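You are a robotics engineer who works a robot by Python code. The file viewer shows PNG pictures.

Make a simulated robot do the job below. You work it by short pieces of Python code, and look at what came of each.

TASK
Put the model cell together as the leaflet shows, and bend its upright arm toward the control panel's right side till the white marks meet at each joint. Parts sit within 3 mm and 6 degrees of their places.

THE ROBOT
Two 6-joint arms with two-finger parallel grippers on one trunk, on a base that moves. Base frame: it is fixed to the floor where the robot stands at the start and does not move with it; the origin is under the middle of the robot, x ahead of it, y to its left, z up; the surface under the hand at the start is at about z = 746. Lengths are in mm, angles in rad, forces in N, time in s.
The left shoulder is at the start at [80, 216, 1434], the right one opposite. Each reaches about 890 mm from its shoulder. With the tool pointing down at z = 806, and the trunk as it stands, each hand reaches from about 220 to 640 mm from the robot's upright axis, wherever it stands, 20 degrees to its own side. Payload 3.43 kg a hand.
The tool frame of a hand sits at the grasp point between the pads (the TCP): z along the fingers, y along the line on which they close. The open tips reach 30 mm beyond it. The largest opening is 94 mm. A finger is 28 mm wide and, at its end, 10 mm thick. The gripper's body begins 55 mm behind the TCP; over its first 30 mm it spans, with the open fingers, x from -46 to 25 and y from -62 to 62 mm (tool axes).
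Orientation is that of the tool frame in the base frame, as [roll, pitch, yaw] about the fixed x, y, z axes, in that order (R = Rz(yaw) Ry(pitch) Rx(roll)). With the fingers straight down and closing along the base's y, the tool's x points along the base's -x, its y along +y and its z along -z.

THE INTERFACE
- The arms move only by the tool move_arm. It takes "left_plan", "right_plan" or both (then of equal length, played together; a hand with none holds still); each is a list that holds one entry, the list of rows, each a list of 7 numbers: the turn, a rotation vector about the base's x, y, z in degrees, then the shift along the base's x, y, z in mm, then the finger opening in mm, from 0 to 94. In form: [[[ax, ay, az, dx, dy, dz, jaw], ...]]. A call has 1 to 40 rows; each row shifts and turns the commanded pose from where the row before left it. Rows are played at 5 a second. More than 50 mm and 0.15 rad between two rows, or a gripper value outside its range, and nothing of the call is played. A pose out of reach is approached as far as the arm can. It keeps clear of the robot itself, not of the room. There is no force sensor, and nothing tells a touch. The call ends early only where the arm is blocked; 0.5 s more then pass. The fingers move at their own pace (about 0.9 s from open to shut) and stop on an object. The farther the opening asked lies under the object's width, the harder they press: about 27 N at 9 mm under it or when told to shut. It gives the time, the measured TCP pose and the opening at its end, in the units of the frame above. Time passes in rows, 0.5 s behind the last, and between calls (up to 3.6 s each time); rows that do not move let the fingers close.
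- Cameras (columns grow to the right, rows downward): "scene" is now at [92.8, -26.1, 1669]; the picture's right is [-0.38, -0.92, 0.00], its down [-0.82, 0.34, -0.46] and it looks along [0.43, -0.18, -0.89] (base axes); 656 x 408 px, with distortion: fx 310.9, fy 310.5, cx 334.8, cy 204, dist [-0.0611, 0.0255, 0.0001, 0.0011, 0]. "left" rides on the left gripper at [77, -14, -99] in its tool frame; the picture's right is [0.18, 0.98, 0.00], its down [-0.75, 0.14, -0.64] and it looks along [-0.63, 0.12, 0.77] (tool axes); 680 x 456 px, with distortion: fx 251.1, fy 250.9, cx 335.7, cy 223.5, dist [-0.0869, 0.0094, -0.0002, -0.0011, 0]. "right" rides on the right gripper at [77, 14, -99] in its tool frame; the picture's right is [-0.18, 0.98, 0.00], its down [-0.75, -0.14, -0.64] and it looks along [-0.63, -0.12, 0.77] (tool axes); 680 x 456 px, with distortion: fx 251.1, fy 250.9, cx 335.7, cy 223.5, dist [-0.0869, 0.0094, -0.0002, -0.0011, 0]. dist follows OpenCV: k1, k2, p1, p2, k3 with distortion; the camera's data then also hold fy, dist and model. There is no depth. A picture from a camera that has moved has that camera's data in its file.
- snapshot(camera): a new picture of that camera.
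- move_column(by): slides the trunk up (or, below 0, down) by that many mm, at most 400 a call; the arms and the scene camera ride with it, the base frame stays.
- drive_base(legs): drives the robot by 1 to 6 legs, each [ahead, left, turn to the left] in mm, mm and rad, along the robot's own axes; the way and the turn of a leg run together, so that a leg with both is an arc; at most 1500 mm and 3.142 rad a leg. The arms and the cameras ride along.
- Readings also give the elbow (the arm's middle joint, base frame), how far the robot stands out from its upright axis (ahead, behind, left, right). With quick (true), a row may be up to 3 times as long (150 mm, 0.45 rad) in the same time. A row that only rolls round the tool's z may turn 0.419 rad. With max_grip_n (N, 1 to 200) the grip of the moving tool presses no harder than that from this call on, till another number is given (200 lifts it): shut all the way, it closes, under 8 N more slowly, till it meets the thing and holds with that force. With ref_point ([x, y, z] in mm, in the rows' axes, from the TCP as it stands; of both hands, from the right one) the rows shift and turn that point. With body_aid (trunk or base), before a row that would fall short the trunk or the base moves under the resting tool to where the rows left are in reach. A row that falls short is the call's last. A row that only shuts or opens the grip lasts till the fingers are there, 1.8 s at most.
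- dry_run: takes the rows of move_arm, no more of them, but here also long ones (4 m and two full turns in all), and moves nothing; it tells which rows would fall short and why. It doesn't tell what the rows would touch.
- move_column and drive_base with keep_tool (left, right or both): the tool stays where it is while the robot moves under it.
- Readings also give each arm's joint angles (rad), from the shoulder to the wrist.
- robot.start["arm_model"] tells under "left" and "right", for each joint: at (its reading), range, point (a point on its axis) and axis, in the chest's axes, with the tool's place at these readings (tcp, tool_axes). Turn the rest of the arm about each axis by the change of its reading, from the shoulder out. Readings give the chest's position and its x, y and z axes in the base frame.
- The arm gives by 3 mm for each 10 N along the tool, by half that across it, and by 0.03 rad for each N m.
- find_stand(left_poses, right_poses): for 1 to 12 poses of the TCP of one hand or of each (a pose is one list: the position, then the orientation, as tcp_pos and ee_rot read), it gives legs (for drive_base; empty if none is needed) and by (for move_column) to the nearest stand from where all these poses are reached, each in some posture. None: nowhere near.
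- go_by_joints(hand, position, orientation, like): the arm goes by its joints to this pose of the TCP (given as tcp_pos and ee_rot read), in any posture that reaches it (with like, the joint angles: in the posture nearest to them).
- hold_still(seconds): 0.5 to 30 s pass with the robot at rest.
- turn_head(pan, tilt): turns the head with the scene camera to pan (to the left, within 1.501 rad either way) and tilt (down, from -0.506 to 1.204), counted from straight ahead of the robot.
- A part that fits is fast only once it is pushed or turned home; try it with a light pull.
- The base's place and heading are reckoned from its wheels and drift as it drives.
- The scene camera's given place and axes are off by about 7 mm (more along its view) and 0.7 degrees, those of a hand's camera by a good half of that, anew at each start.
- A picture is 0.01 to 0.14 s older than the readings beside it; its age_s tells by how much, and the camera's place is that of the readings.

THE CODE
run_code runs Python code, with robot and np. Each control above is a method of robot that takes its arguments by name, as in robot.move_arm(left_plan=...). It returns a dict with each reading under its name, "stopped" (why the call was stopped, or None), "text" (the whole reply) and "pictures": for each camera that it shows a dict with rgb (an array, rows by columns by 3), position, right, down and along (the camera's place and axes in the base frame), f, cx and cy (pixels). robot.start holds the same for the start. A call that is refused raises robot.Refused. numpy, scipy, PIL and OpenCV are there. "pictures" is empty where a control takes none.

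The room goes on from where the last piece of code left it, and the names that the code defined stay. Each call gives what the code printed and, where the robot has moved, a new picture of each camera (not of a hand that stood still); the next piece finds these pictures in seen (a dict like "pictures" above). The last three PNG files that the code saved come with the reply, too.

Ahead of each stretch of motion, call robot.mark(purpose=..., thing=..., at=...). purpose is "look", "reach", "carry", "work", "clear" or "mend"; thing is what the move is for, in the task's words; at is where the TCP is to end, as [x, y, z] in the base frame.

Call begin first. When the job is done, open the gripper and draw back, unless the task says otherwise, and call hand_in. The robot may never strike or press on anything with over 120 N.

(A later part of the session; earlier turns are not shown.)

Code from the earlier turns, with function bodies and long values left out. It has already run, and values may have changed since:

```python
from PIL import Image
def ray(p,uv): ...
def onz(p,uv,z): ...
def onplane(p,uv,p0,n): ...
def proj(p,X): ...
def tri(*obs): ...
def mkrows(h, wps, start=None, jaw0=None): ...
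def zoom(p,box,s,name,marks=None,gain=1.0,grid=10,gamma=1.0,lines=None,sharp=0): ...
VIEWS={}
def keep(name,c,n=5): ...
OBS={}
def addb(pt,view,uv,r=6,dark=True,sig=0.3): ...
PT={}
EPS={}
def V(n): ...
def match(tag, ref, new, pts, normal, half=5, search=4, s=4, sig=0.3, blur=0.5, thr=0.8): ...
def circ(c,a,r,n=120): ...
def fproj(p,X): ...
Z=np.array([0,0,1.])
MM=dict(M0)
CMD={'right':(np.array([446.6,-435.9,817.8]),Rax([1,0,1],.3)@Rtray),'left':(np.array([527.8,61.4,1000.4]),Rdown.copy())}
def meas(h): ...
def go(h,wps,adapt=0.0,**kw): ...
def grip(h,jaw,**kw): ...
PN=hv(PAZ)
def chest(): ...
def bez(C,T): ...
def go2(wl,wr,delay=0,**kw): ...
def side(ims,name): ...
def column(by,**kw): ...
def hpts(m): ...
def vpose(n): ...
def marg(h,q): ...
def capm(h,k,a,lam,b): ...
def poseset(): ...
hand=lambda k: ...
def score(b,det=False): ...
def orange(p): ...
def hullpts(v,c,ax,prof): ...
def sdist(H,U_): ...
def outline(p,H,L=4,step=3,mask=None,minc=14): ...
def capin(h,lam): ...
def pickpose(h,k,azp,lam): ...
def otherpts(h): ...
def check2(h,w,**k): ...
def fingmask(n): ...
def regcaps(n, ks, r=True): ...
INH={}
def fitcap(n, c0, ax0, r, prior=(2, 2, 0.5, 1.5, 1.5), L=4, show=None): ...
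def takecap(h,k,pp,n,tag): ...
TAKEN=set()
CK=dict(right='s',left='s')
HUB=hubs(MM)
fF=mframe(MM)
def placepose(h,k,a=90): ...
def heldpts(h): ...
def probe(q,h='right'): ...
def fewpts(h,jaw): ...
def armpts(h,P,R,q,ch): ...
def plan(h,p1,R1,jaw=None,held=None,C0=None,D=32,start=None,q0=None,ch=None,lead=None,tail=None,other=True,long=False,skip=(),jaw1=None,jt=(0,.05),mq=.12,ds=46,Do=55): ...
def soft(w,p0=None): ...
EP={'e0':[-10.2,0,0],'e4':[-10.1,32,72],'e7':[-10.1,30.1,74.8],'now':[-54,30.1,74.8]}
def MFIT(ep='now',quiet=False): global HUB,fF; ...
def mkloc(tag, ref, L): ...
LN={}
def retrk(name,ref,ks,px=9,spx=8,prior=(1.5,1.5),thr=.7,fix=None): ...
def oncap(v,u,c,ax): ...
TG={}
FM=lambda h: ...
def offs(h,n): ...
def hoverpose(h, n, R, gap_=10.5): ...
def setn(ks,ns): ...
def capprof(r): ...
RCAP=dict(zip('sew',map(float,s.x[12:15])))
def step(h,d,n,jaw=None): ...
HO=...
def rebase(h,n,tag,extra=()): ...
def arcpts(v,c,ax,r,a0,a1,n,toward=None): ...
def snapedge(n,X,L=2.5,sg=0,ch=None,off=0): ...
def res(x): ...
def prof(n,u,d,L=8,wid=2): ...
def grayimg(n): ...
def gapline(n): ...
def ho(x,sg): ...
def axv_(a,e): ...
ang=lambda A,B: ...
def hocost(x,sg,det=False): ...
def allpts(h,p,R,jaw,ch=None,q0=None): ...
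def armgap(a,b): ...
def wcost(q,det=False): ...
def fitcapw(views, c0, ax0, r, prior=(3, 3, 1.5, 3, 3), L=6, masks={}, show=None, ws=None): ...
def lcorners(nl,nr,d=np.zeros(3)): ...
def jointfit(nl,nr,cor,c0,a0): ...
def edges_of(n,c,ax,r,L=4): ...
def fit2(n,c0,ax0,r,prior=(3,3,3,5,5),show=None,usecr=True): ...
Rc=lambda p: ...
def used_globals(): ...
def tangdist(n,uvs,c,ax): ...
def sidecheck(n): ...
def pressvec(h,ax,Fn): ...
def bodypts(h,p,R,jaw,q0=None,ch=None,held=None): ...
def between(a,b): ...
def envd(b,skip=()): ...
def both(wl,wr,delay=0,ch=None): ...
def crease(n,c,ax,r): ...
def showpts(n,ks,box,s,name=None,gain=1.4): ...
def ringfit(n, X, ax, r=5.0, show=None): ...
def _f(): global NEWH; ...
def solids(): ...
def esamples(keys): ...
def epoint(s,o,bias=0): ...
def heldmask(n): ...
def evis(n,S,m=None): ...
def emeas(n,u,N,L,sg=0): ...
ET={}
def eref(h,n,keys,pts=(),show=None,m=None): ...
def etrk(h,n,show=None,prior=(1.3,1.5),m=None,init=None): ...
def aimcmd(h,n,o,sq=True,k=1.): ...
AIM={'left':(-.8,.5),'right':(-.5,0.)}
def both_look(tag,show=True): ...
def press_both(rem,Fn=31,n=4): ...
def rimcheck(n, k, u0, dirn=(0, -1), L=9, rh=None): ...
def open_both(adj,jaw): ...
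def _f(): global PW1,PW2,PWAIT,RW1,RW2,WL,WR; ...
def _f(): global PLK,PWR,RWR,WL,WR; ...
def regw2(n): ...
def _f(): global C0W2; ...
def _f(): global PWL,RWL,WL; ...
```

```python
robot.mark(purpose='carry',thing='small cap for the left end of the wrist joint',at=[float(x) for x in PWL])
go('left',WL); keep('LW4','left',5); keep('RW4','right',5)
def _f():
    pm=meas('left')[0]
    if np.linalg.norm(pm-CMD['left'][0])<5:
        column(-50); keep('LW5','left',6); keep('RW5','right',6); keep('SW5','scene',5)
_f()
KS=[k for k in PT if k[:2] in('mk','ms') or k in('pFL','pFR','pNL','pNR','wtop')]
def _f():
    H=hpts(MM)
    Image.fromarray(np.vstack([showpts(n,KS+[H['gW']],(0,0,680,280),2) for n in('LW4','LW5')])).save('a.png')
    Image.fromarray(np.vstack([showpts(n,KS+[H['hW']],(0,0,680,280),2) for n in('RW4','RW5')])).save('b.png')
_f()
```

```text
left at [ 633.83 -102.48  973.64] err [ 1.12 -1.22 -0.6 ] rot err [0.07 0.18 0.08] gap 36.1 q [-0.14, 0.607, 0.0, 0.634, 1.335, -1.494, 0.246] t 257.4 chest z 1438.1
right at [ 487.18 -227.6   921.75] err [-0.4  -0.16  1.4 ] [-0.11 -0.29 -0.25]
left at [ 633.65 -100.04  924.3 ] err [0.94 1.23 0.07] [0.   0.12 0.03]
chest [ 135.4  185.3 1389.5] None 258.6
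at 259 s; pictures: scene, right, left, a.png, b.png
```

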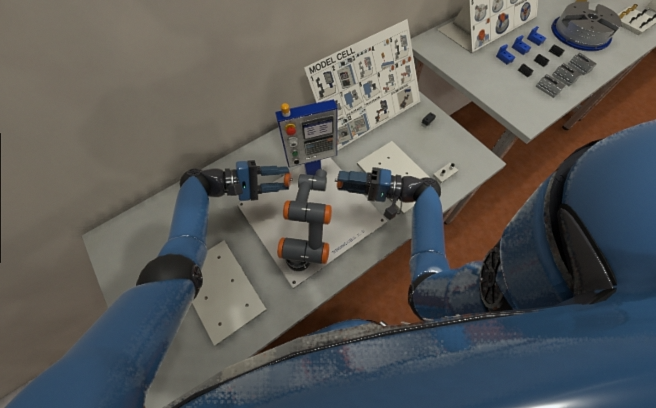

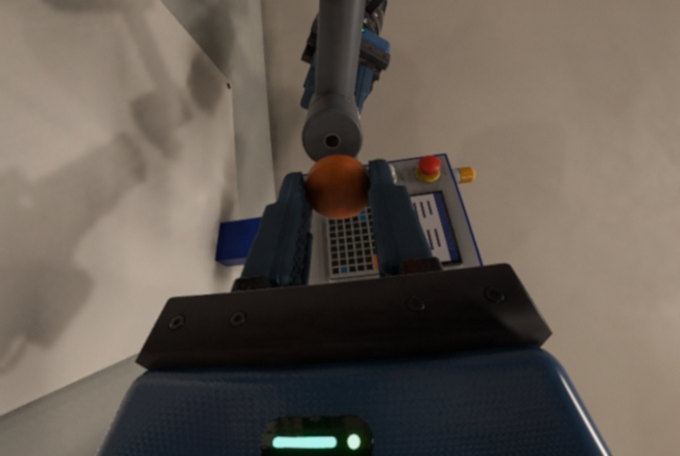

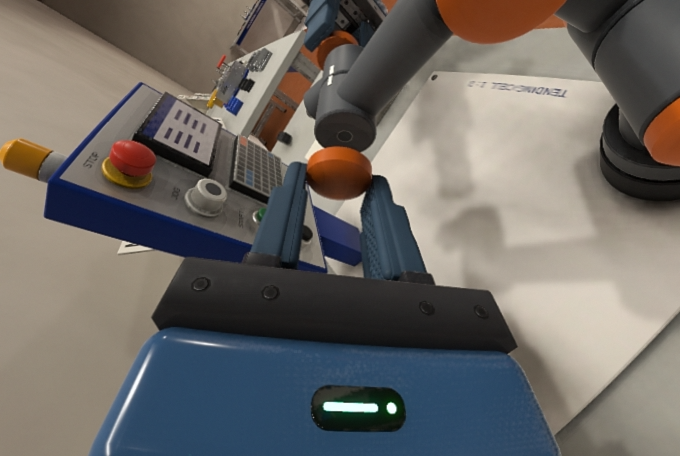

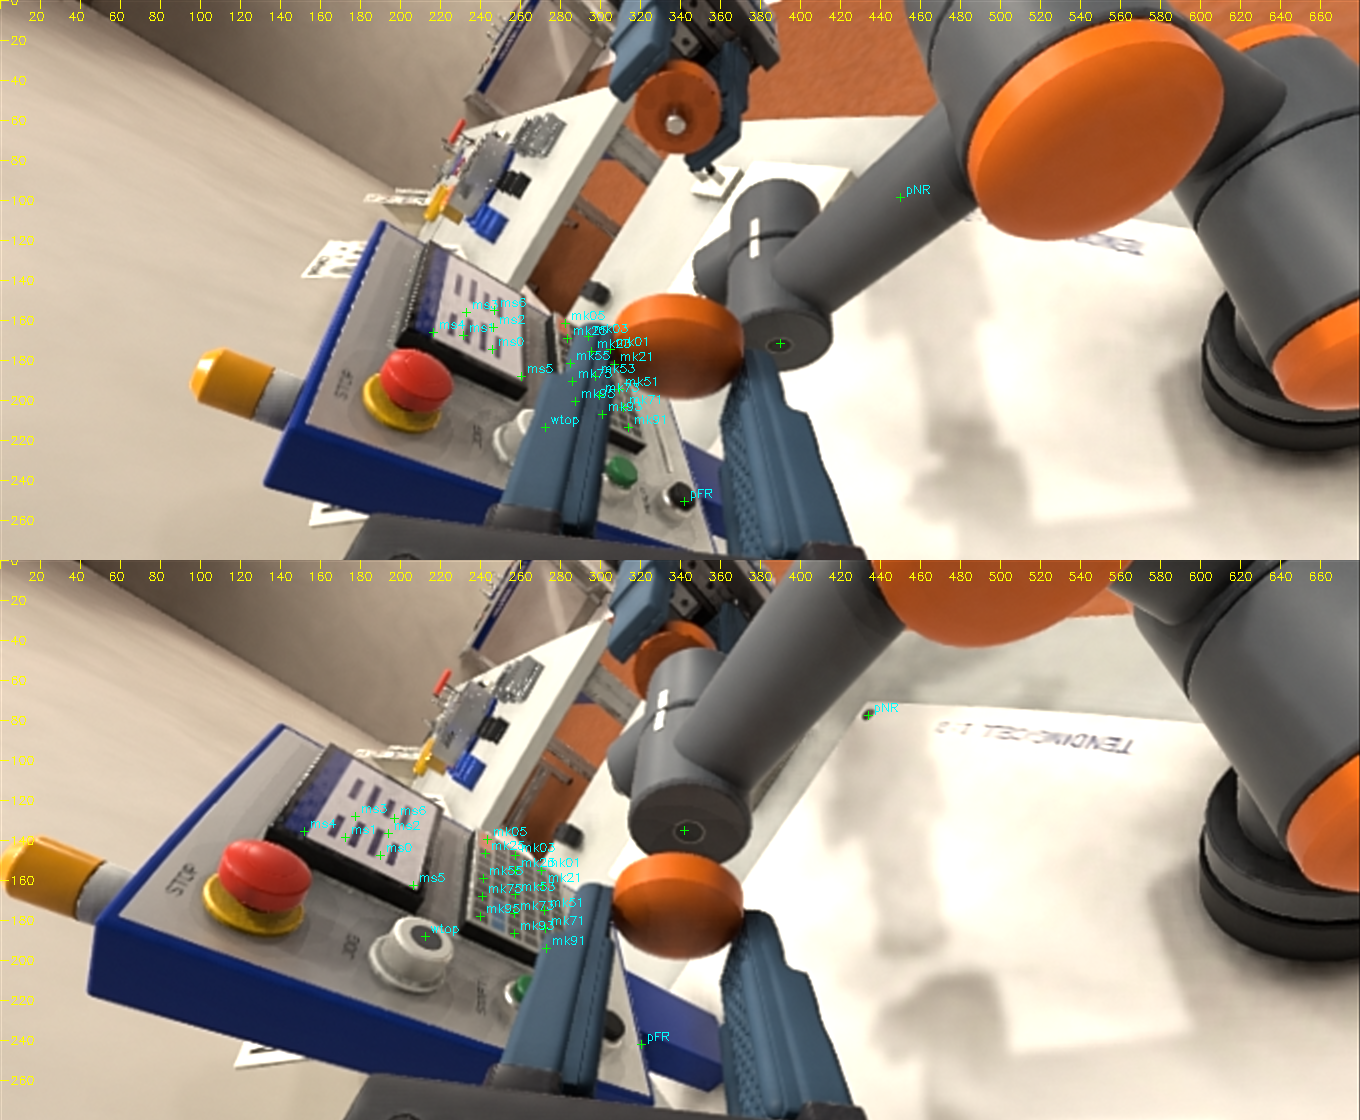

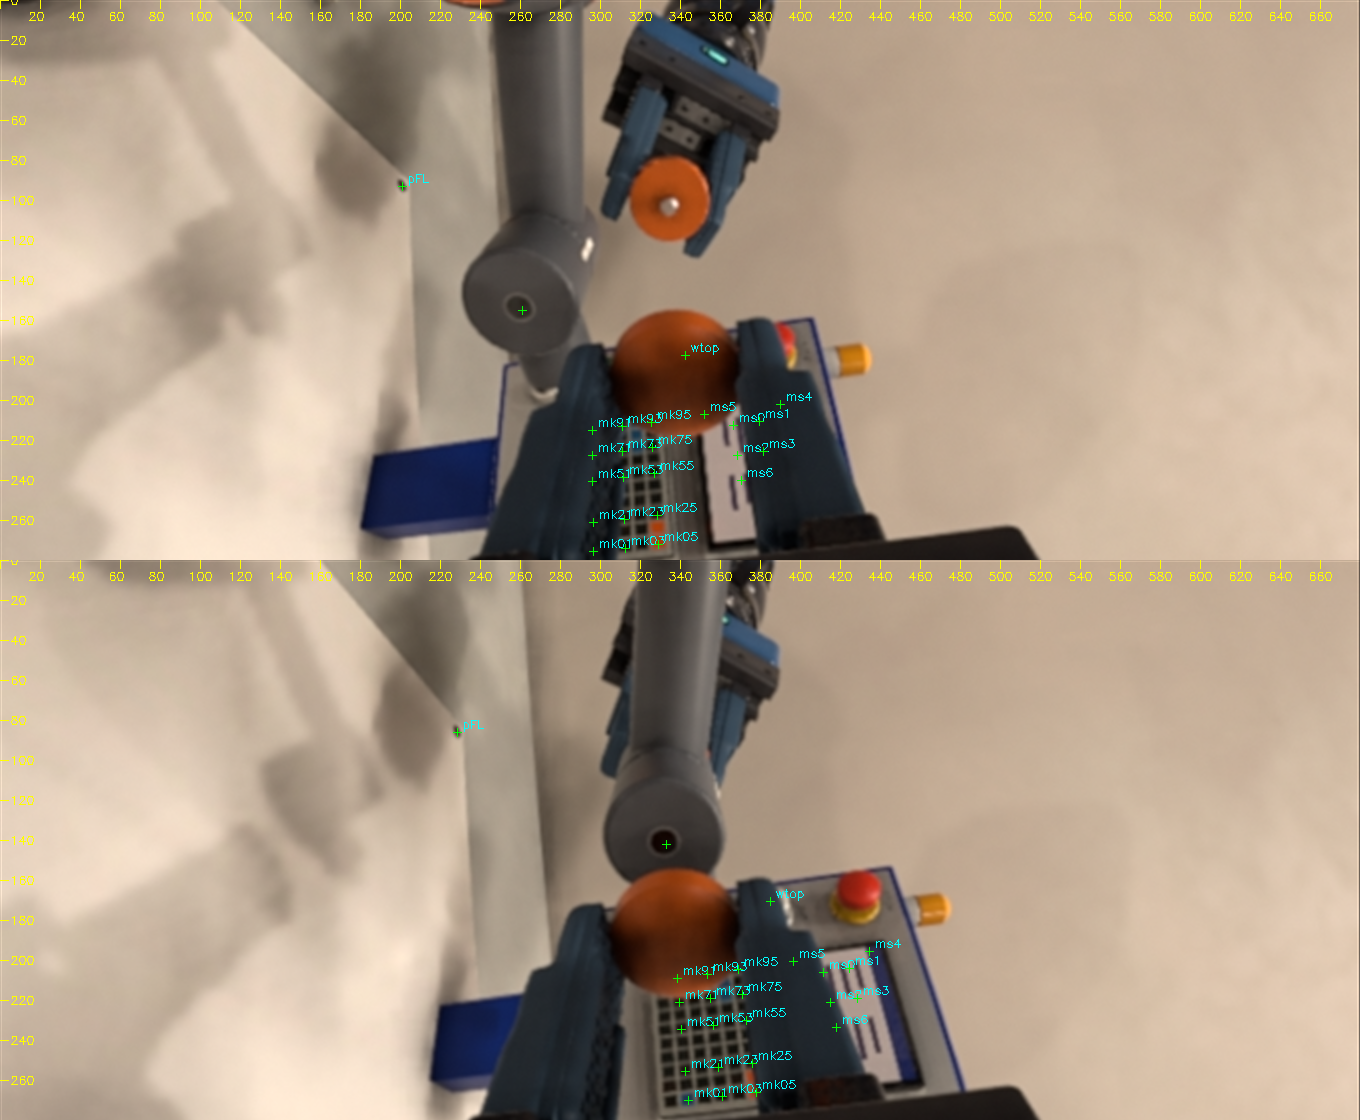

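```python
def regpanel(n,refs,ks,thr=.7):
    m=heldmask(n); v=V(n)
    for k in ks:
        u=proj(v,PT[k])[0]; mm=np.linalg.norm(PT[k]-v['position'])/251; hf=9 if k[:2]=='ms' else 7
        if not all(m(u+o*hf/mm*.6) or (u+o*hf/mm*.6)[1]>262 and u[1]<272 and m(np.array([(u+o*hf/mm*.6)[0],260])) for o in np.array([[0,0],[1,1],[1,-1],[-1,1],[-1,-1]])): continue
        r_=[r for r in refs if r in OBS[k]]
        if r_: match('',r_[0],n,[k],PN,half=hf,search=3.5,s=3,blur=.9,thr=thr)
def lmres(n): print(n,{k:(OBS[k][n][0]-proj(V(n),PT[k])[0]).round(1).tolist() for k in OBS if n in OBS[k] and k in PT})
def _f():
    global NEWH
    PK=[k for k in PT if k[:2] in('mk','ms')]; H=hpts(MM); l=fF['l']; sh=[]
    for n in('LW4','LW5'): regpanel(n,('LN2','LN1','L1','G5','W5','R14','R13'),PK)
    for n in('RW4','RW5'): regpanel(n,('RN1','R14','R13','LN1','L1'),PK,thr=.6)
    addb('pNR','LW5',(433.5,77),r=4.5); addb('pFL','RW4',(200.5,92.5),r=3.5); addb('pFL','RW5',(228.5,85.5),r=3.5)
    for n in('LW4','LW5','RW4','RW5'): lmres(n)
    NEWH=[(n,'w',k,ringfit(n,H[k],l,show=sh)) for n,k in(('LW4','gW'),('LW5','gW'),('RW4','hW'),('RW5','hW'))]; side(sh,'a.png')
    side([zoom(VIEWS['LW4'],(305,25,370,90),9,None,gain=1.5),zoom(VIEWS['RW4'],(302,68,367,133),9,None,gain=1.5)],'b.png')
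_f()
```

```text
no mk71 0.5103904
no ms1 0.608159
no ms4 0.8047403
no mk01 0.5582488
no ms1 0.61862355
LW4 {'mk91': [-1.2, -0.4], 'ms0': [-1.3, 0.2], 'ms2': [-1.1, 0.4], 'ms3': [-1.3, 0.4], 'ms6': [-1.2, 0.3]}
LW5 {'pNR': [-0.2, -0.5], 'mk03': [0.2, 0.1], 'mk05': [0.6, 0.6], 'mk21': [0.3, 0.2], 'mk23': [0.3, 0.1], 'mk25': [0.6, 0.2], 'mk53': [0.4, 0.3], 'mk55': [0.8, 0.4], 'mk73': [0.3, 0.2], 'mk75': [0.6, 0.3], 'mk93': [0.3, -0.3], 'mk95': [0.7, -0.0], 'ms0': [0.1, 0.2], 'ms2': [0.2, 0.4], 'ms3': [-0.1, 0.2], 'ms4': [1.9, 0.2], 'ms5': [-0.4, -0.8], 'ms6': [0.0, 0.2]}
RW4 {'pFL': [-0.6, -0.8], 'mk05': [-1.0, -1.7], 'mk25': [-0.8, -1.4], 'mk55': [-0.6, -1.3]}
RW5 {'pFL': [-0.1, -0.8], 'mk01': [-0.7, -0.8], 'mk03': [-0.8, -1.1], 'mk21': [-0.8, -0.8], 'mk23': [-0.8, -1.0], 'mk51': [-1.0, -0.8], 'mk53': [-0.8, -0.7], 'ms4': [-0.9, -0.7]}
LW4 ring [389.47 172.67] shift [-0.36  0.99  4.84] score 14.2
LW5 ring [344.3  135.93] shift [2.52 0.69 4.85] score 18.5
RW4 ring [259.38 153.58] shift [-1.38 -1.47  4.83] score 14.6
RW5 ring [331.74 140.82] shift [-1.46 -1.33  4.81] score 17.6
at 259 s; pictures: a.png, b.png
```

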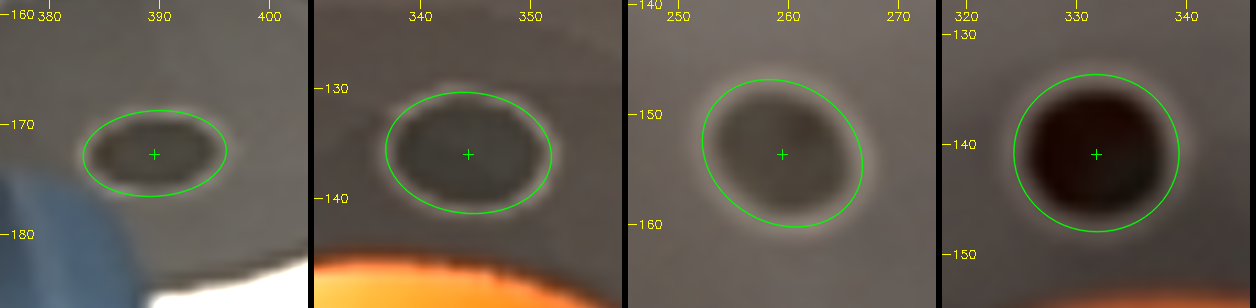

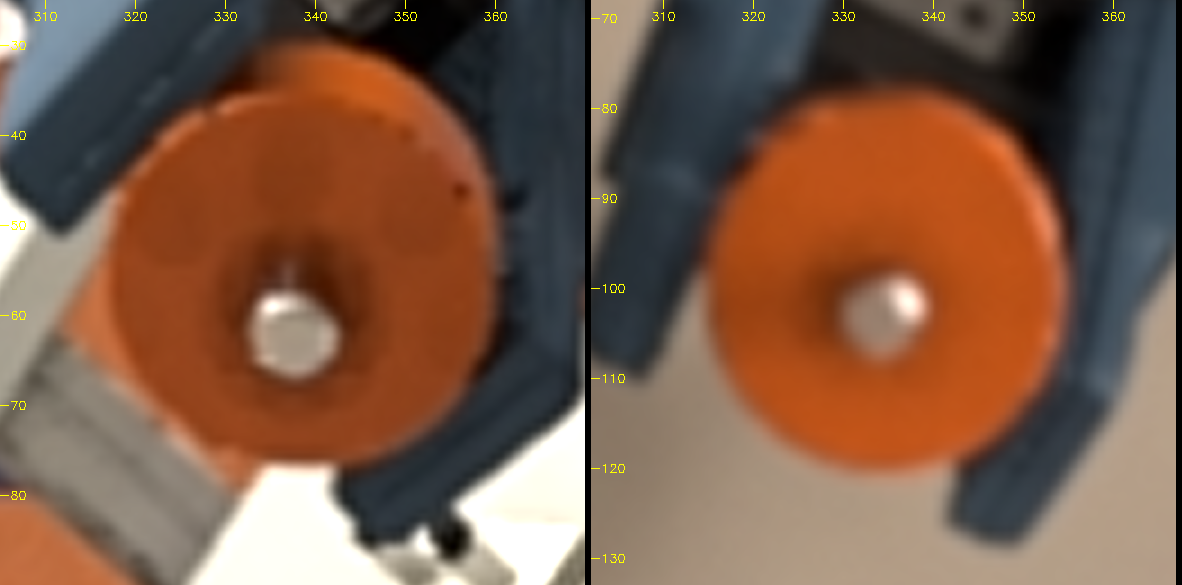

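```python
def _f():
    for k in('ms4',): OBS[k].pop('LW5',None)
    EP['w']=[MM['psi'],MM['t1'],MM['t2']]; m0=dict(MM); HO.extend(NEWH); MFIT('w')
    H0,H1=hpts(m0),hpts(MM); B=np.array([fF['l'],fF['v'],Z]); print({k:(B@(H1[k]-H0[k])).round(2).tolist() for k in H0})
    for n in('LW4','LW5','RW4','RW5'): print(n,EPS[n])
    for h,n,k,u in(('left','LW5','gW',NEWH[1][3]),('right','RW5','hW',NEWH[3][3])):
        o,d=ray(V(n),u); X=o+d*((H1[k]-o)@d); print(h,X,B@(X-H1[k])); TG[h]=X
    sh=[]
    for h,n,no,utip in(('right','RW4','LW4',(337.6,62.5)),('left','LW4','RW4',(334.5,103.2))):
        p,R=vpose(n); c=p+R@INH[h][0]; ax=R@INH[h][1]; v=V(no); print(h,'tip predicted',proj(v,c+ax*7)[0],'seen',utip)
        o,d=ray(v,utip); X,e=tri((v,utip),(V(n),proj(V(n),c+ax*7)[0])); print('   tri - predicted (in,v,z)',FM(h)@(X-c-ax*7),e)
        u=proj(v,c)[0]; sh.append(zoom(VIEWS[no],(u[0]-32,u[1]-32,u[0]+32,u[1]+32),9,None,gain=1.5,lines=[fproj(v,circ(c,ax,RCAP['w'])),fproj(v,circ(c+ax*7,ax,4))]))
    side(sh,'a.png')
    for h,n in(('left','LW5'),('right','RW5')): fit2(n,*INH[h],RCAP['w'],(3,3,.3,.01,.01)); offs(h,n)
_f()
```

```text
e0 [-9.79  0.03 -0.18] sd [0.29 0.12 0.22]
e4 [-9.9  32.18 71.91] sd [0.26 0.26 0.41]
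e7 [-9.86 30.2  74.67] sd [0.26 0.25 0.4 ]
now [-53.67  29.92  74.64] sd [0.19 0.14 0.2 ]
w [-53.48  29.84  75.04] sd [0.23 0.22 0.34]
{'bx': (480.3, 0.4), 'by': (-12.5, 0.5), 'z1': (839.7, 0.2), 'L1': (125.1, 0.2), 'L2': (105.1, 0.2), 'b0': (-74.3, 0.7), 'c0': (-73.9, 0.6), 'f0': (-61.4, 0.7), 'a1': (30.2, 0.7), 'd1': (12.2, 0.5), 'e1': (10.1, 0.7)}
resid>0.5 []
{'hS': [-0.28, 0.21, 0.08], 'hE': [0.06, 0.12, 0.07], 'hW': [0.41, -0.17, -0.5], 'gS': [0.27, -0.37, 0.08], 'gE': [0.35, -0.36, 0.07], 'gW': [0.67, -0.57, -0.5]}
LW4 [ 0.97 -0.18 -0.03  0.02  0.63  0.42]
LW5 [-0.73 -0.15  0.6   0.2   0.28  1.22]
RW4 [ 0.58  0.76 -0.79 -1.86  1.01  0.15]
RW5 [ 0.46  0.62 -0.47 -0.87  1.   -1.13]
left [ 585.8  -138.03  921.04] [-0.02 -0.19 -0.17]
right [ 528.41 -180.79  921.32] [0.   0.02 0.11]
right tip predicted [337.13  61.99] seen (337.6, 62.5)
   tri - predicted (in,v,z) [ 0.22  0.01 -0.27] [0.26 0.26]
left tip predicted [333.73 103.45] seen (334.5, 103.2)
   tri - predicted (in,v,z) [-0.33 -0.17  0.5 ] [0.26 0.26]
LW5 67 39 rms px 0.58 shift [ 0.03 -0.03 -0.04 -0.    0.  ] cap at [11.31  0.44 32.45]
left cap - hole (in, v, z) [-26.35   0.73   1.47] tilt deg [-0.33  0.04] cmd-true [ 1.    0.16 -0.78]
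RW5 43 40 rms px 0.80 shift [ 0.26 -0.04 -0.01  0.    0.  ] cap at [-0.04  1.24 32.09]
right cap - hole (in, v, z) [-30.06  14.43   1.33] tilt deg [0.64 0.18] cmd-true [ 1.56 -0.27 -0.84]
at 259 s; pictures: a.png
```

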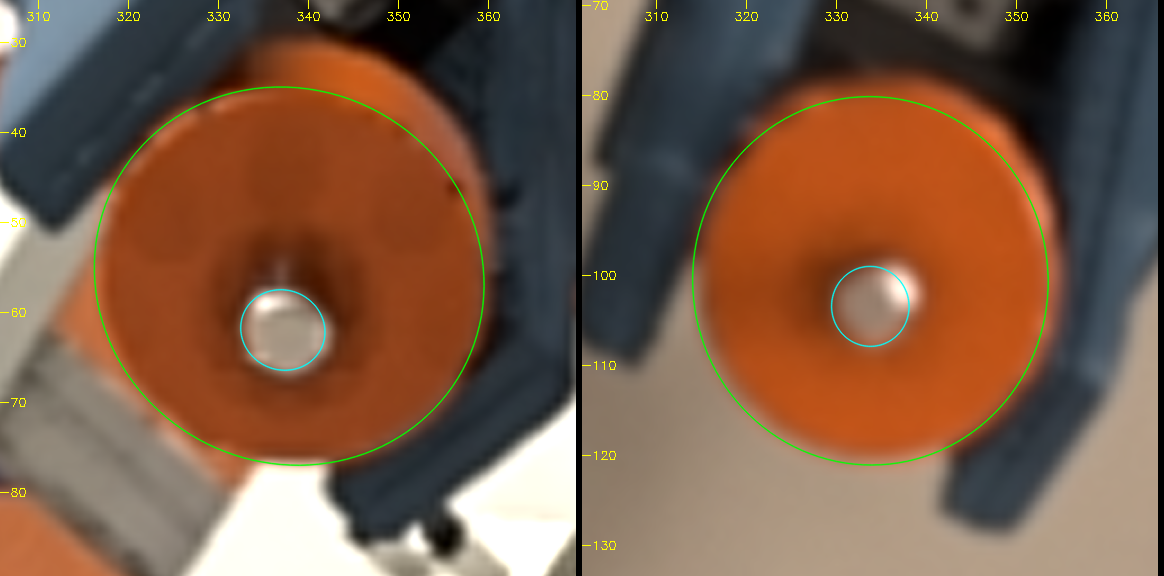

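```python
def _f():
    sh=[]; INH['right']=(np.array([-.15,1.26,32.1]),INH['right'][1])
    src=[k for k in('ms0','ms2','ms3','ms6','mk05','mk55','mk95','mk23','pNR') if 'LW5' in OBS[k]]
    kl=mkloc('lw5_','LW5',[(OBS[k]['LW5'][0],PT[k]) for k in src]+[((212.5,187.5),PT['wtop']),((330.5,75),fF['W']+fF['l']*MM['e0']+Z*20),((520,91),onz(V('LW5'),(520,91),753.3))]); setn(kl,[Z if k=='pNR' else PN for k in src]+[PN,None,Z])
    o,d=ray(V('LW5'),(330.5,75)); t=np.arange(50,400,.05); Q=o+d*t[:,None]-fF['W']; Q-=np.outer(Q@fF['l'],fF['l']); PT[kl[-2]]=o+d*t[np.argmax(np.linalg.norm(Q,axis=1)<MM['rW'])]; setn(kl[-2:-1],['W'])
    src=[k for k in('pFL','mk01','mk03','mk21','mk23','mk51','mk53','ms4') if 'RW5' in OBS[k]]
    kr=mkloc('rw5_','RW5',[(OBS[k]['RW5'][0],PT[k]) for k in src]+[((427,170),onplane(V('RW5'),(427,170),PT['wtop']-PN*0,PN))]); setn(kr,[Z if k=='pFL' else PN for k in src]+[PN])
    eref('left','LW5',['wA','wB','fo','capeL','sA','capsL'],kl,show=sh); eref('right','RW5',['wA','wB','fo'],kr[:-1],show=sh); Image.fromarray(np.vstack(sh)).save('b.png')
    AIM.update(left=(-.45,.25),right=(-.4,.1))
    pl,Rl=aimcmd('left','LW5',(-11,*AIM['left'])); pr,Rr=aimcmd('right','RW5',(-12,*AIM['right']),k=.8); p0=CMD['right'][0]; ax=FM('right')[0]
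    wl=[(CMD['left'][0]+(pl-CMD['left'][0])*t,Rl,None,50) for t in(.3,.6,.85,1)]
    wr=[(x,Rr,None,50) for x in bez([p0,pr-ax*12,pr],np.array([.2,.45,.75,1]))]
    robot.mark(purpose='carry',thing='small caps: pegs to the holes in both ends of the wrist joint',at=[float(x) for x in pr+ax*11])
    go2(wl,wr); both_look('W6')
_f()
```

```text
LW5 156 edge samples
RW5 101 edge samples
left at [ 620.42 -108.57  922.17] err [ 0.88  0.72 -0.86] rot err [0.03 0.14 0.24] gap 36.1 q [-0.164, 0.564, 0.0, 0.703, 1.342, -1.47, 0.278]
right at [ 493.26 -205.51  920.16] err [-0.07 -0.09  0.76] rot err [ 0.   -0.39 -0.42] gap 35.5 q [0.506, 0.031, 0.0, 1.312, 1.58, -1.56, -0.232]
t 259.8 None [135.8, 185.1, 1389.5]
LW6 129 edges, median |r| 0.12 px; 12 points [-0.  -0.   0.  -0.1  0.  -0.  -0.1 -0.1  0.  -0.   0.1  0.1 -0.3 -0.1  0.1 -4.3 -0.  -0.   0.1  0.2  0.1 -0.1 -0.1  0.1] eps [-1.28  0.72 -0.41  0.78  0.41  1.8 ]
RW6 67 edges, median |r| 0.18 px; 3 points [ 0.1  0.  -0.1  0.1  0.   0. ] eps [ 0.68  0.56 -0.93 -1.13  2.75 -0.2 ]
left cap - hole (in, v, z) [-11.32   0.1   -0.29] tilt deg [0.17 0.01] cmd-true [ 1.31 -0.29 -0.24]
right cap - hole (in, v, z) [-12.01  -0.38  -0.07] tilt deg [0.19 0.2 ] cmd-true [ 1.25 -0.13 -0.39]
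at 260 s; pictures: scene, right, left, b.png, a.png
```

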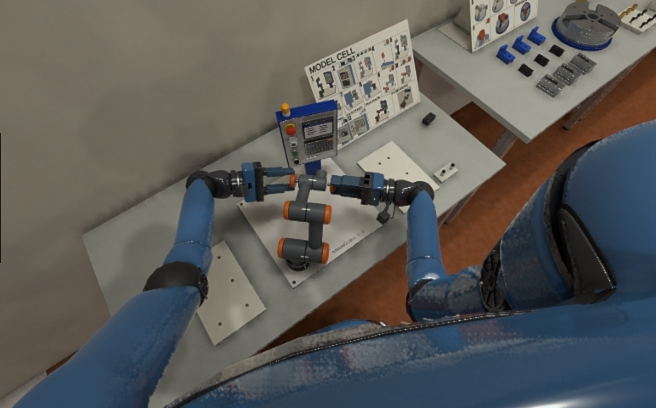

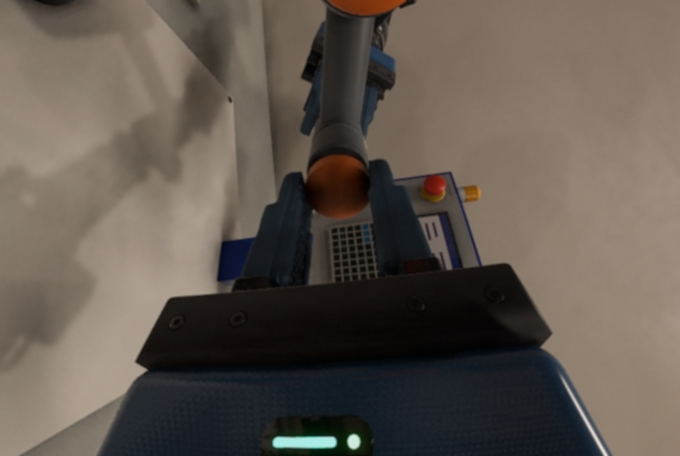

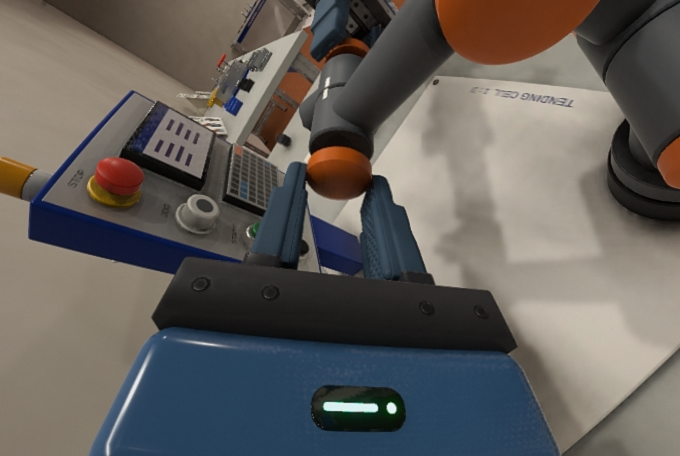

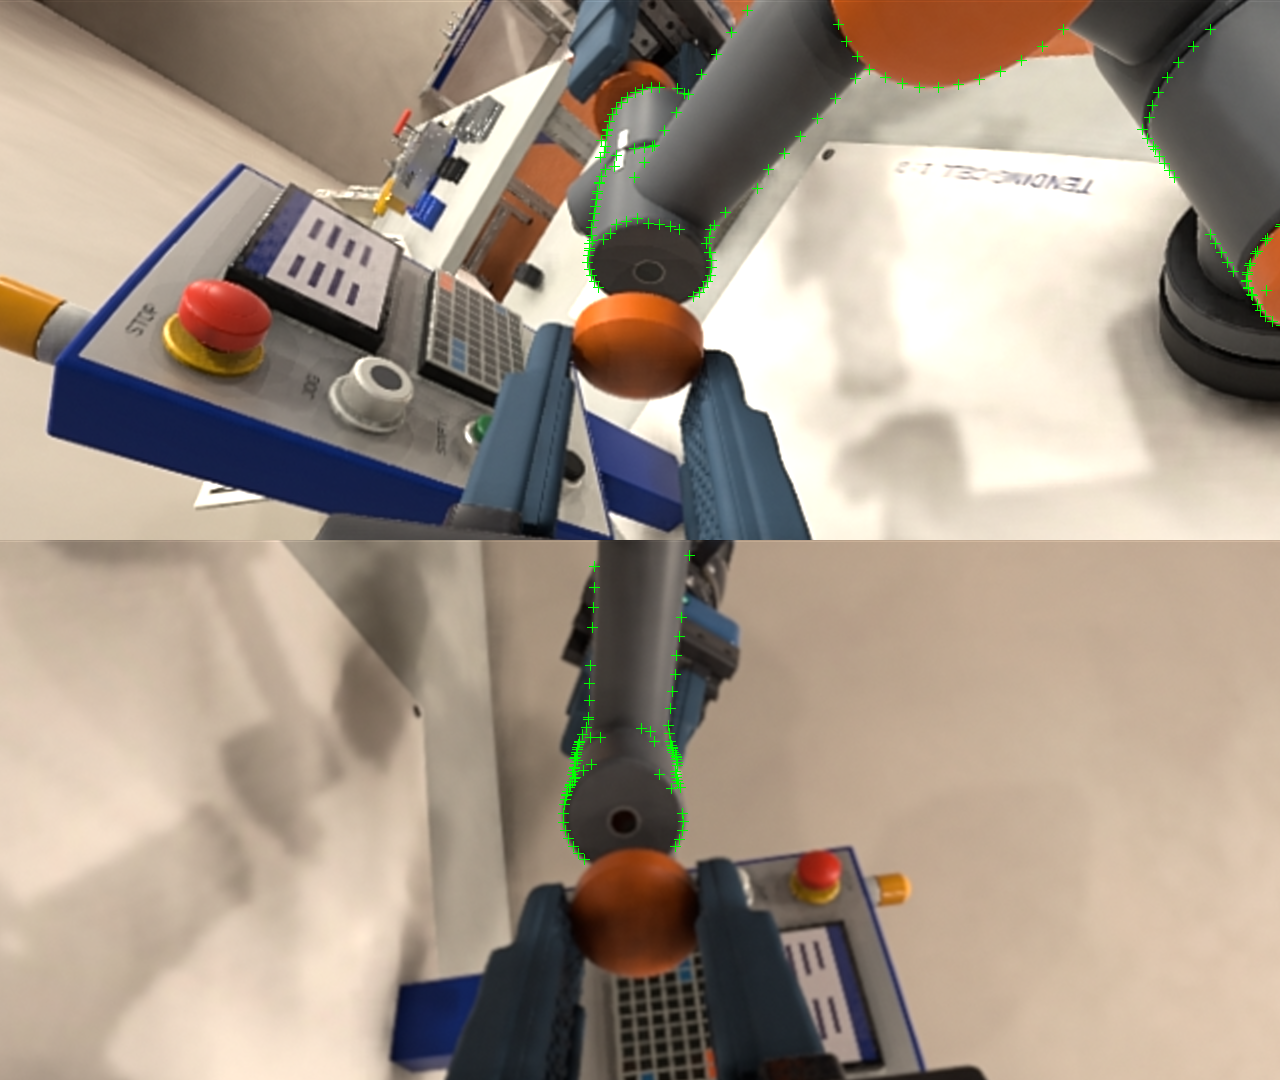

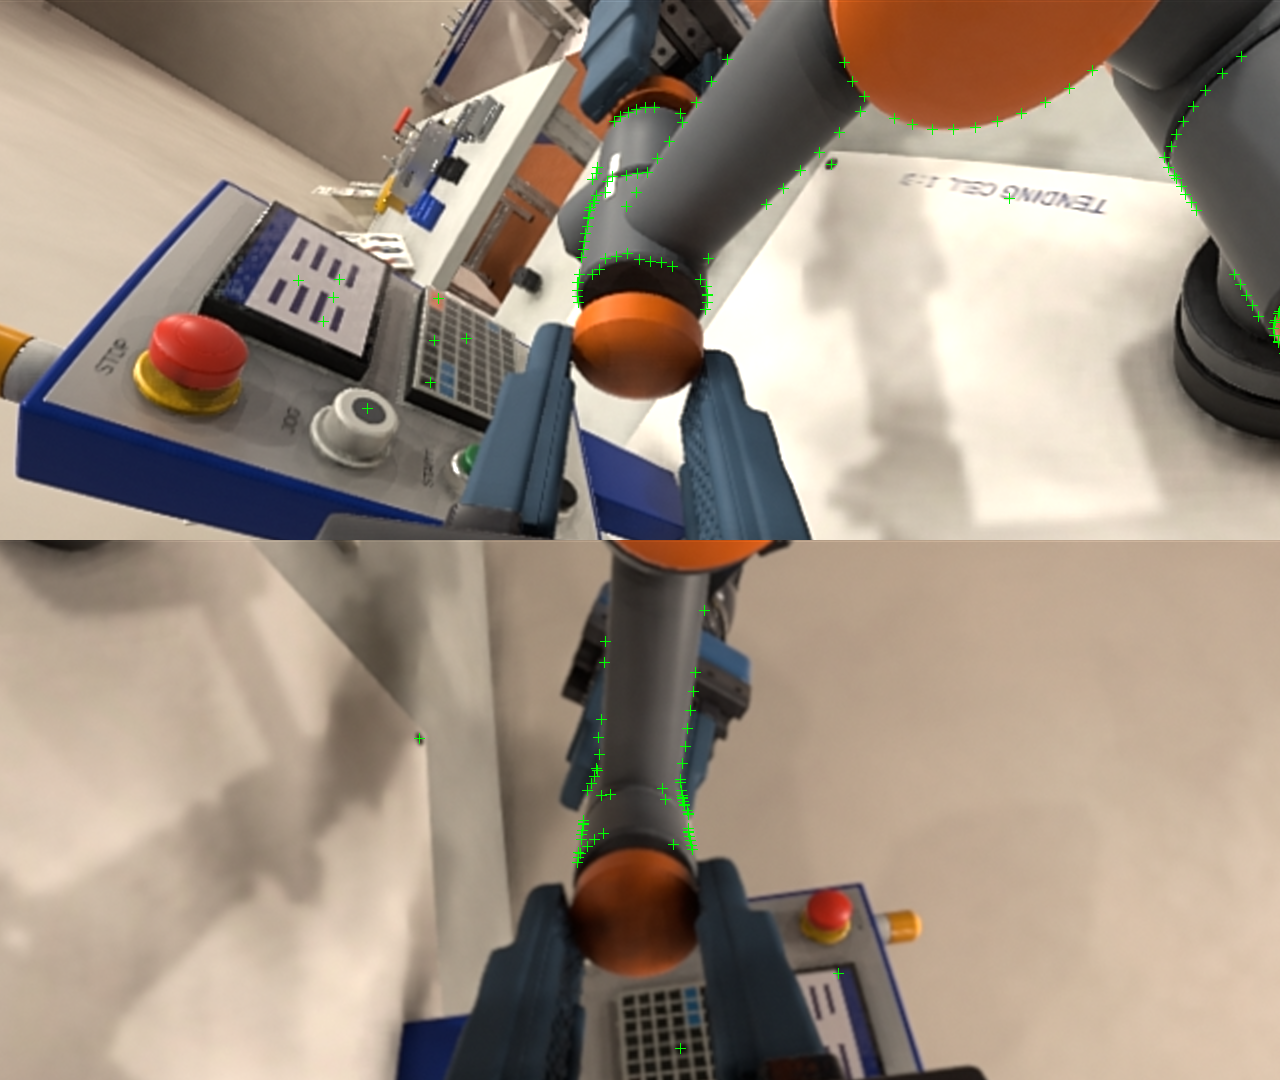

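```python
def reref(h,n,keys,tag,drop=()):
    m=heldmask(n); ks=[k for k in ET[h][3] if k not in drop]; ks=[k for k in ks if m(proj(V(n),PT[k])[0]) and 9<proj(V(n),PT[k])[0][0]<670]
    k2=mkloc(tag,n,[(proj(V(n),PT[k])[0],PT[k]) for k in ks]); setn(k2,[LN[k] for k in ks]); eref(h,n,keys,k2)
def way(h,p1,ts=(.25,.5,.75,1)):
    p0=CMD[h][0]; ax=FM(h)[0]; d=p1-p0; lat=d-ax*(d@ax); return [(p0+lat+ax*(d@ax)*t,None,None,50) for t in ts]
def _f():
    rimcheck('LW6','wR',None); rimcheck('LW6','wL',None)
    reref('left','LW6',['wA','wB','fo','capeL','sA'],'lw6_',drop=('lw5_7',)); reref('right','RW6',['wA','wB','fo','capeR'],'rw6_')
    v=V('RW6'); ex=mkloc('rw6b_','RW6',[((434,186),onplane(v,(434,186),PT['wtop'],PN)),((342,235),onplane(v,(342,235),PT['mk73'],PN)),((365,250),onplane(v,(365,250),PT['mk73'],PN))]); setn(ex,[PN]*3); ET['right'][3].extend(ex)
    pl,Rl=aimcmd('left','LW6',(-4.2,*AIM['left']),sq=False); pr,Rr=aimcmd('right','RW6',(-4.8,*AIM['right']),sq=False)
    robot.mark(purpose='work',thing='small caps: press both into the wrist joint at once',at=[float(x) for x in pr+FM('right')[0]*3.5])
    go2(way('left',pl),way('right',pr)); both_look('W7'); rimcheck('LW7','wR',None); rimcheck('LW7','wL',None)
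_f()
```

```text
LW6 wR orange from 10.90 to 14.90; luminance up 11.15 down 1.28 mm/px 1.17
LW6 wL orange from 11.45 to 17.54; luminance up 11.52 down -0.36 mm/px 0.77
LW6 140 edge samples
RW6 108 edge samples
left at [ 614.31 -113.18  922.8 ] err [ 0.83 -0.1  -0.78] rot err [0.08 0.01 0.3 ] gap 36.1 q [-0.178, 0.545, 0.0, 0.74, 1.344, -1.459, 0.297]
right at [ 497.63 -201.02  920.08] err [-1.49  0.09  0.51] rot err [ 0.02 -0.43 -0.28] gap 35.5 q [0.487, 0.031, 0.0, 1.311, 1.583, -1.543, -0.232]
t 260.9 None [134.8, 183.9, 1389.2]
no lw6_7 0.7012091
LW7 121 edges, median |r| 0.10 px; 10 points [-0.  -0.   0.  -0.   0.   0.  -0.  -0.   0.   0.  -0.6  5.1 -0.2  0.1  0.1  0.1 -0.   0.1  0.  -0.1] eps [-0.44 -0.54 -0.47  0.66  0.02 -0.07]
RW7 93 edges, median |r| 0.14 px; 4 points [ 0.1  0.2 -0.  -0.1  0.1  0.2  0.  -0.1] eps [ 0.75  2.19  0.49 -2.84  1.63  0.08]
left cap - hole (in, v, z) [-3.96 -0.27  0.26] tilt deg [ 0.29 -0.1 ] cmd-true [ 1.06 -0.4  -0.32]
right cap - hole (in, v, z) [-5.67 -0.28 -0.22] tilt deg [0.11 0.24] cmd-true [ 2.11 -0.29 -0.05]
LW7 wR orange from 4.23 to 14.92; luminance up 4.32 down 1.36 mm/px 1.11
LW7 wL orange from 3.31 to 12.11; luminance up 3.44 down -0.10 mm/px 0.73
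at 261 s; pictures: scene, right, left, a.png
```

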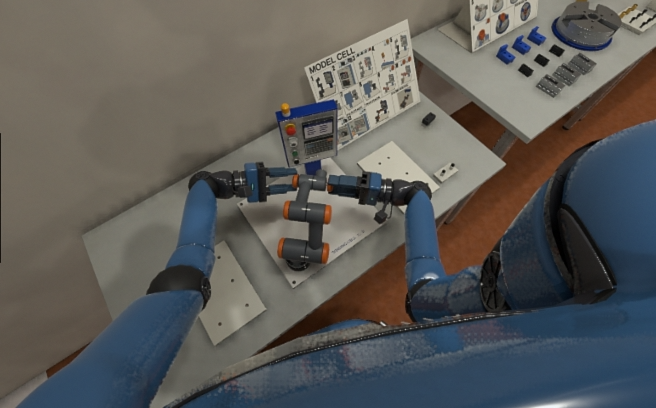

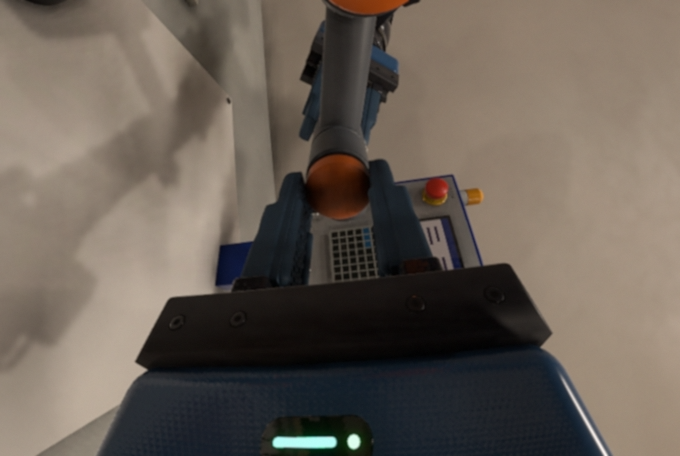

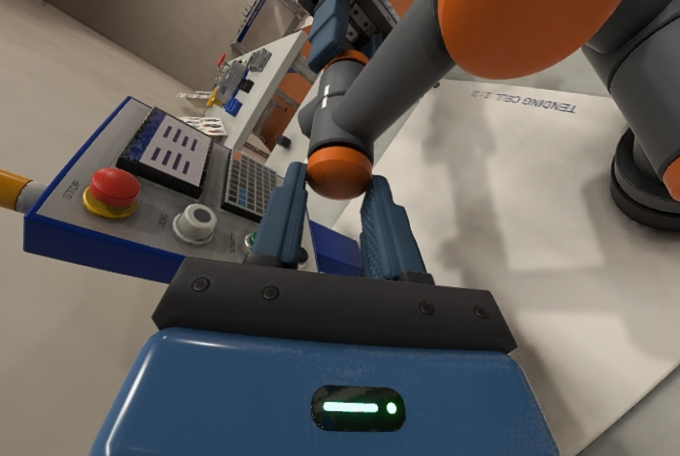

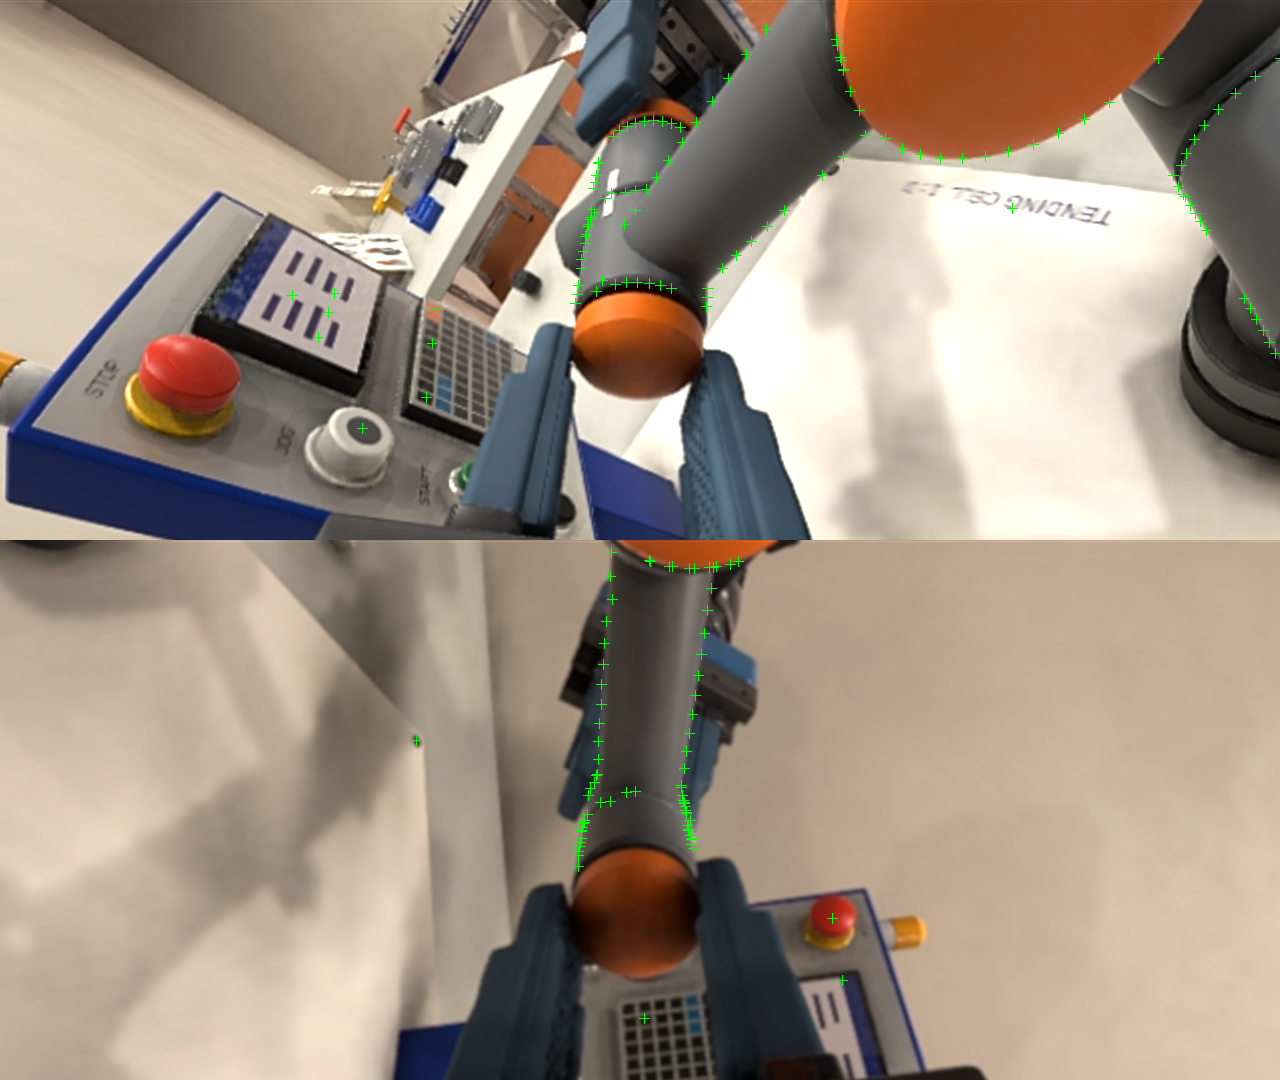

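```python
press_both({'left':3.5,'right':4.3},Fn=30); both_look('W8',False); rimcheck('LW8','wR',None); rimcheck('LW8','wL',None)
def _f():
    for h,n in(('left','LW8'),('right','RW8')): fit2(n,*INH[h],RCAP['w'],(3,3,.3,.01,.01))
    side([zoom(VIEWS[n],(280,30,400,230),4.5,None,gain=1.6) for n in('LW8','RW8')],'b.png')
_f()
```

```text
left at [ 611.64 -115.8   923.02] err [6.69 5.38 0.45] rot err [-0.03  0.07  0.41] gap 36.1 q [-0.183, 0.543, 0.0, 0.74, 1.347, -1.452, 0.297]
right at [ 502.24 -198.92  919.87] err [-7.58 -5.7   0.3 ] rot err [-0.09 -0.23 -0.49] gap 35.5 q [0.471, 0.03, 0.0, 1.314, 1.583, -1.524, -0.229]
t 262.3 None [134.8, 182.1, 1389.1]
no lw6_7 0.47959137
LW8 103 edges, median |r| 0.12 px; 10 points [-0.  -0.   0.  -0.   0.  -0.1 -0.1 -0.   0.1  0.  -0.  -0.1 -0.2  0.   0.2  0.1 -0.1  0.1 -0.  -0.1] eps [-0.16  0.56  0.16 -0.16  1.13  1.44]
RW8 88 edges, median |r| 0.15 px; 4 points [-0.   0.  -0.  -0.1  0.2  0.3  0.   0. ] eps [ 0.45  1.06 -0.4  -0.47  1.37 -0.22]
left cap - hole (in, v, z) [-0.08 -0.29 -0.13] tilt deg [ 0.35 -0.04] cmd-true [ 8.85  1.08 -0.89]
right cap - hole (in, v, z) [-0.63 -0.44 -0.1 ] tilt deg [0.22 0.01] cmd-true [10.38 -0.06 -0.31]
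LW8 wR orange from 1.20 to 10.18; luminance up 8.92 down 11.35 mm/px 1.08
LW8 wL orange from -0.11 to 8.58; luminance up 0.02 down 8.43 mm/px 0.71
LW8 66 39 rms px 0.89 shift [ 0.05  0.04 -0.08  0.    0.  ] cap at [11.31  0.51 32.41]
RW8 41 40 rms px 1.31 shift [ 0.25 -0.43 -0.08  0.   -0.  ] cap at [ 0.1   0.83 32.02]
at 262 s; pictures: scene, right, b.png
```

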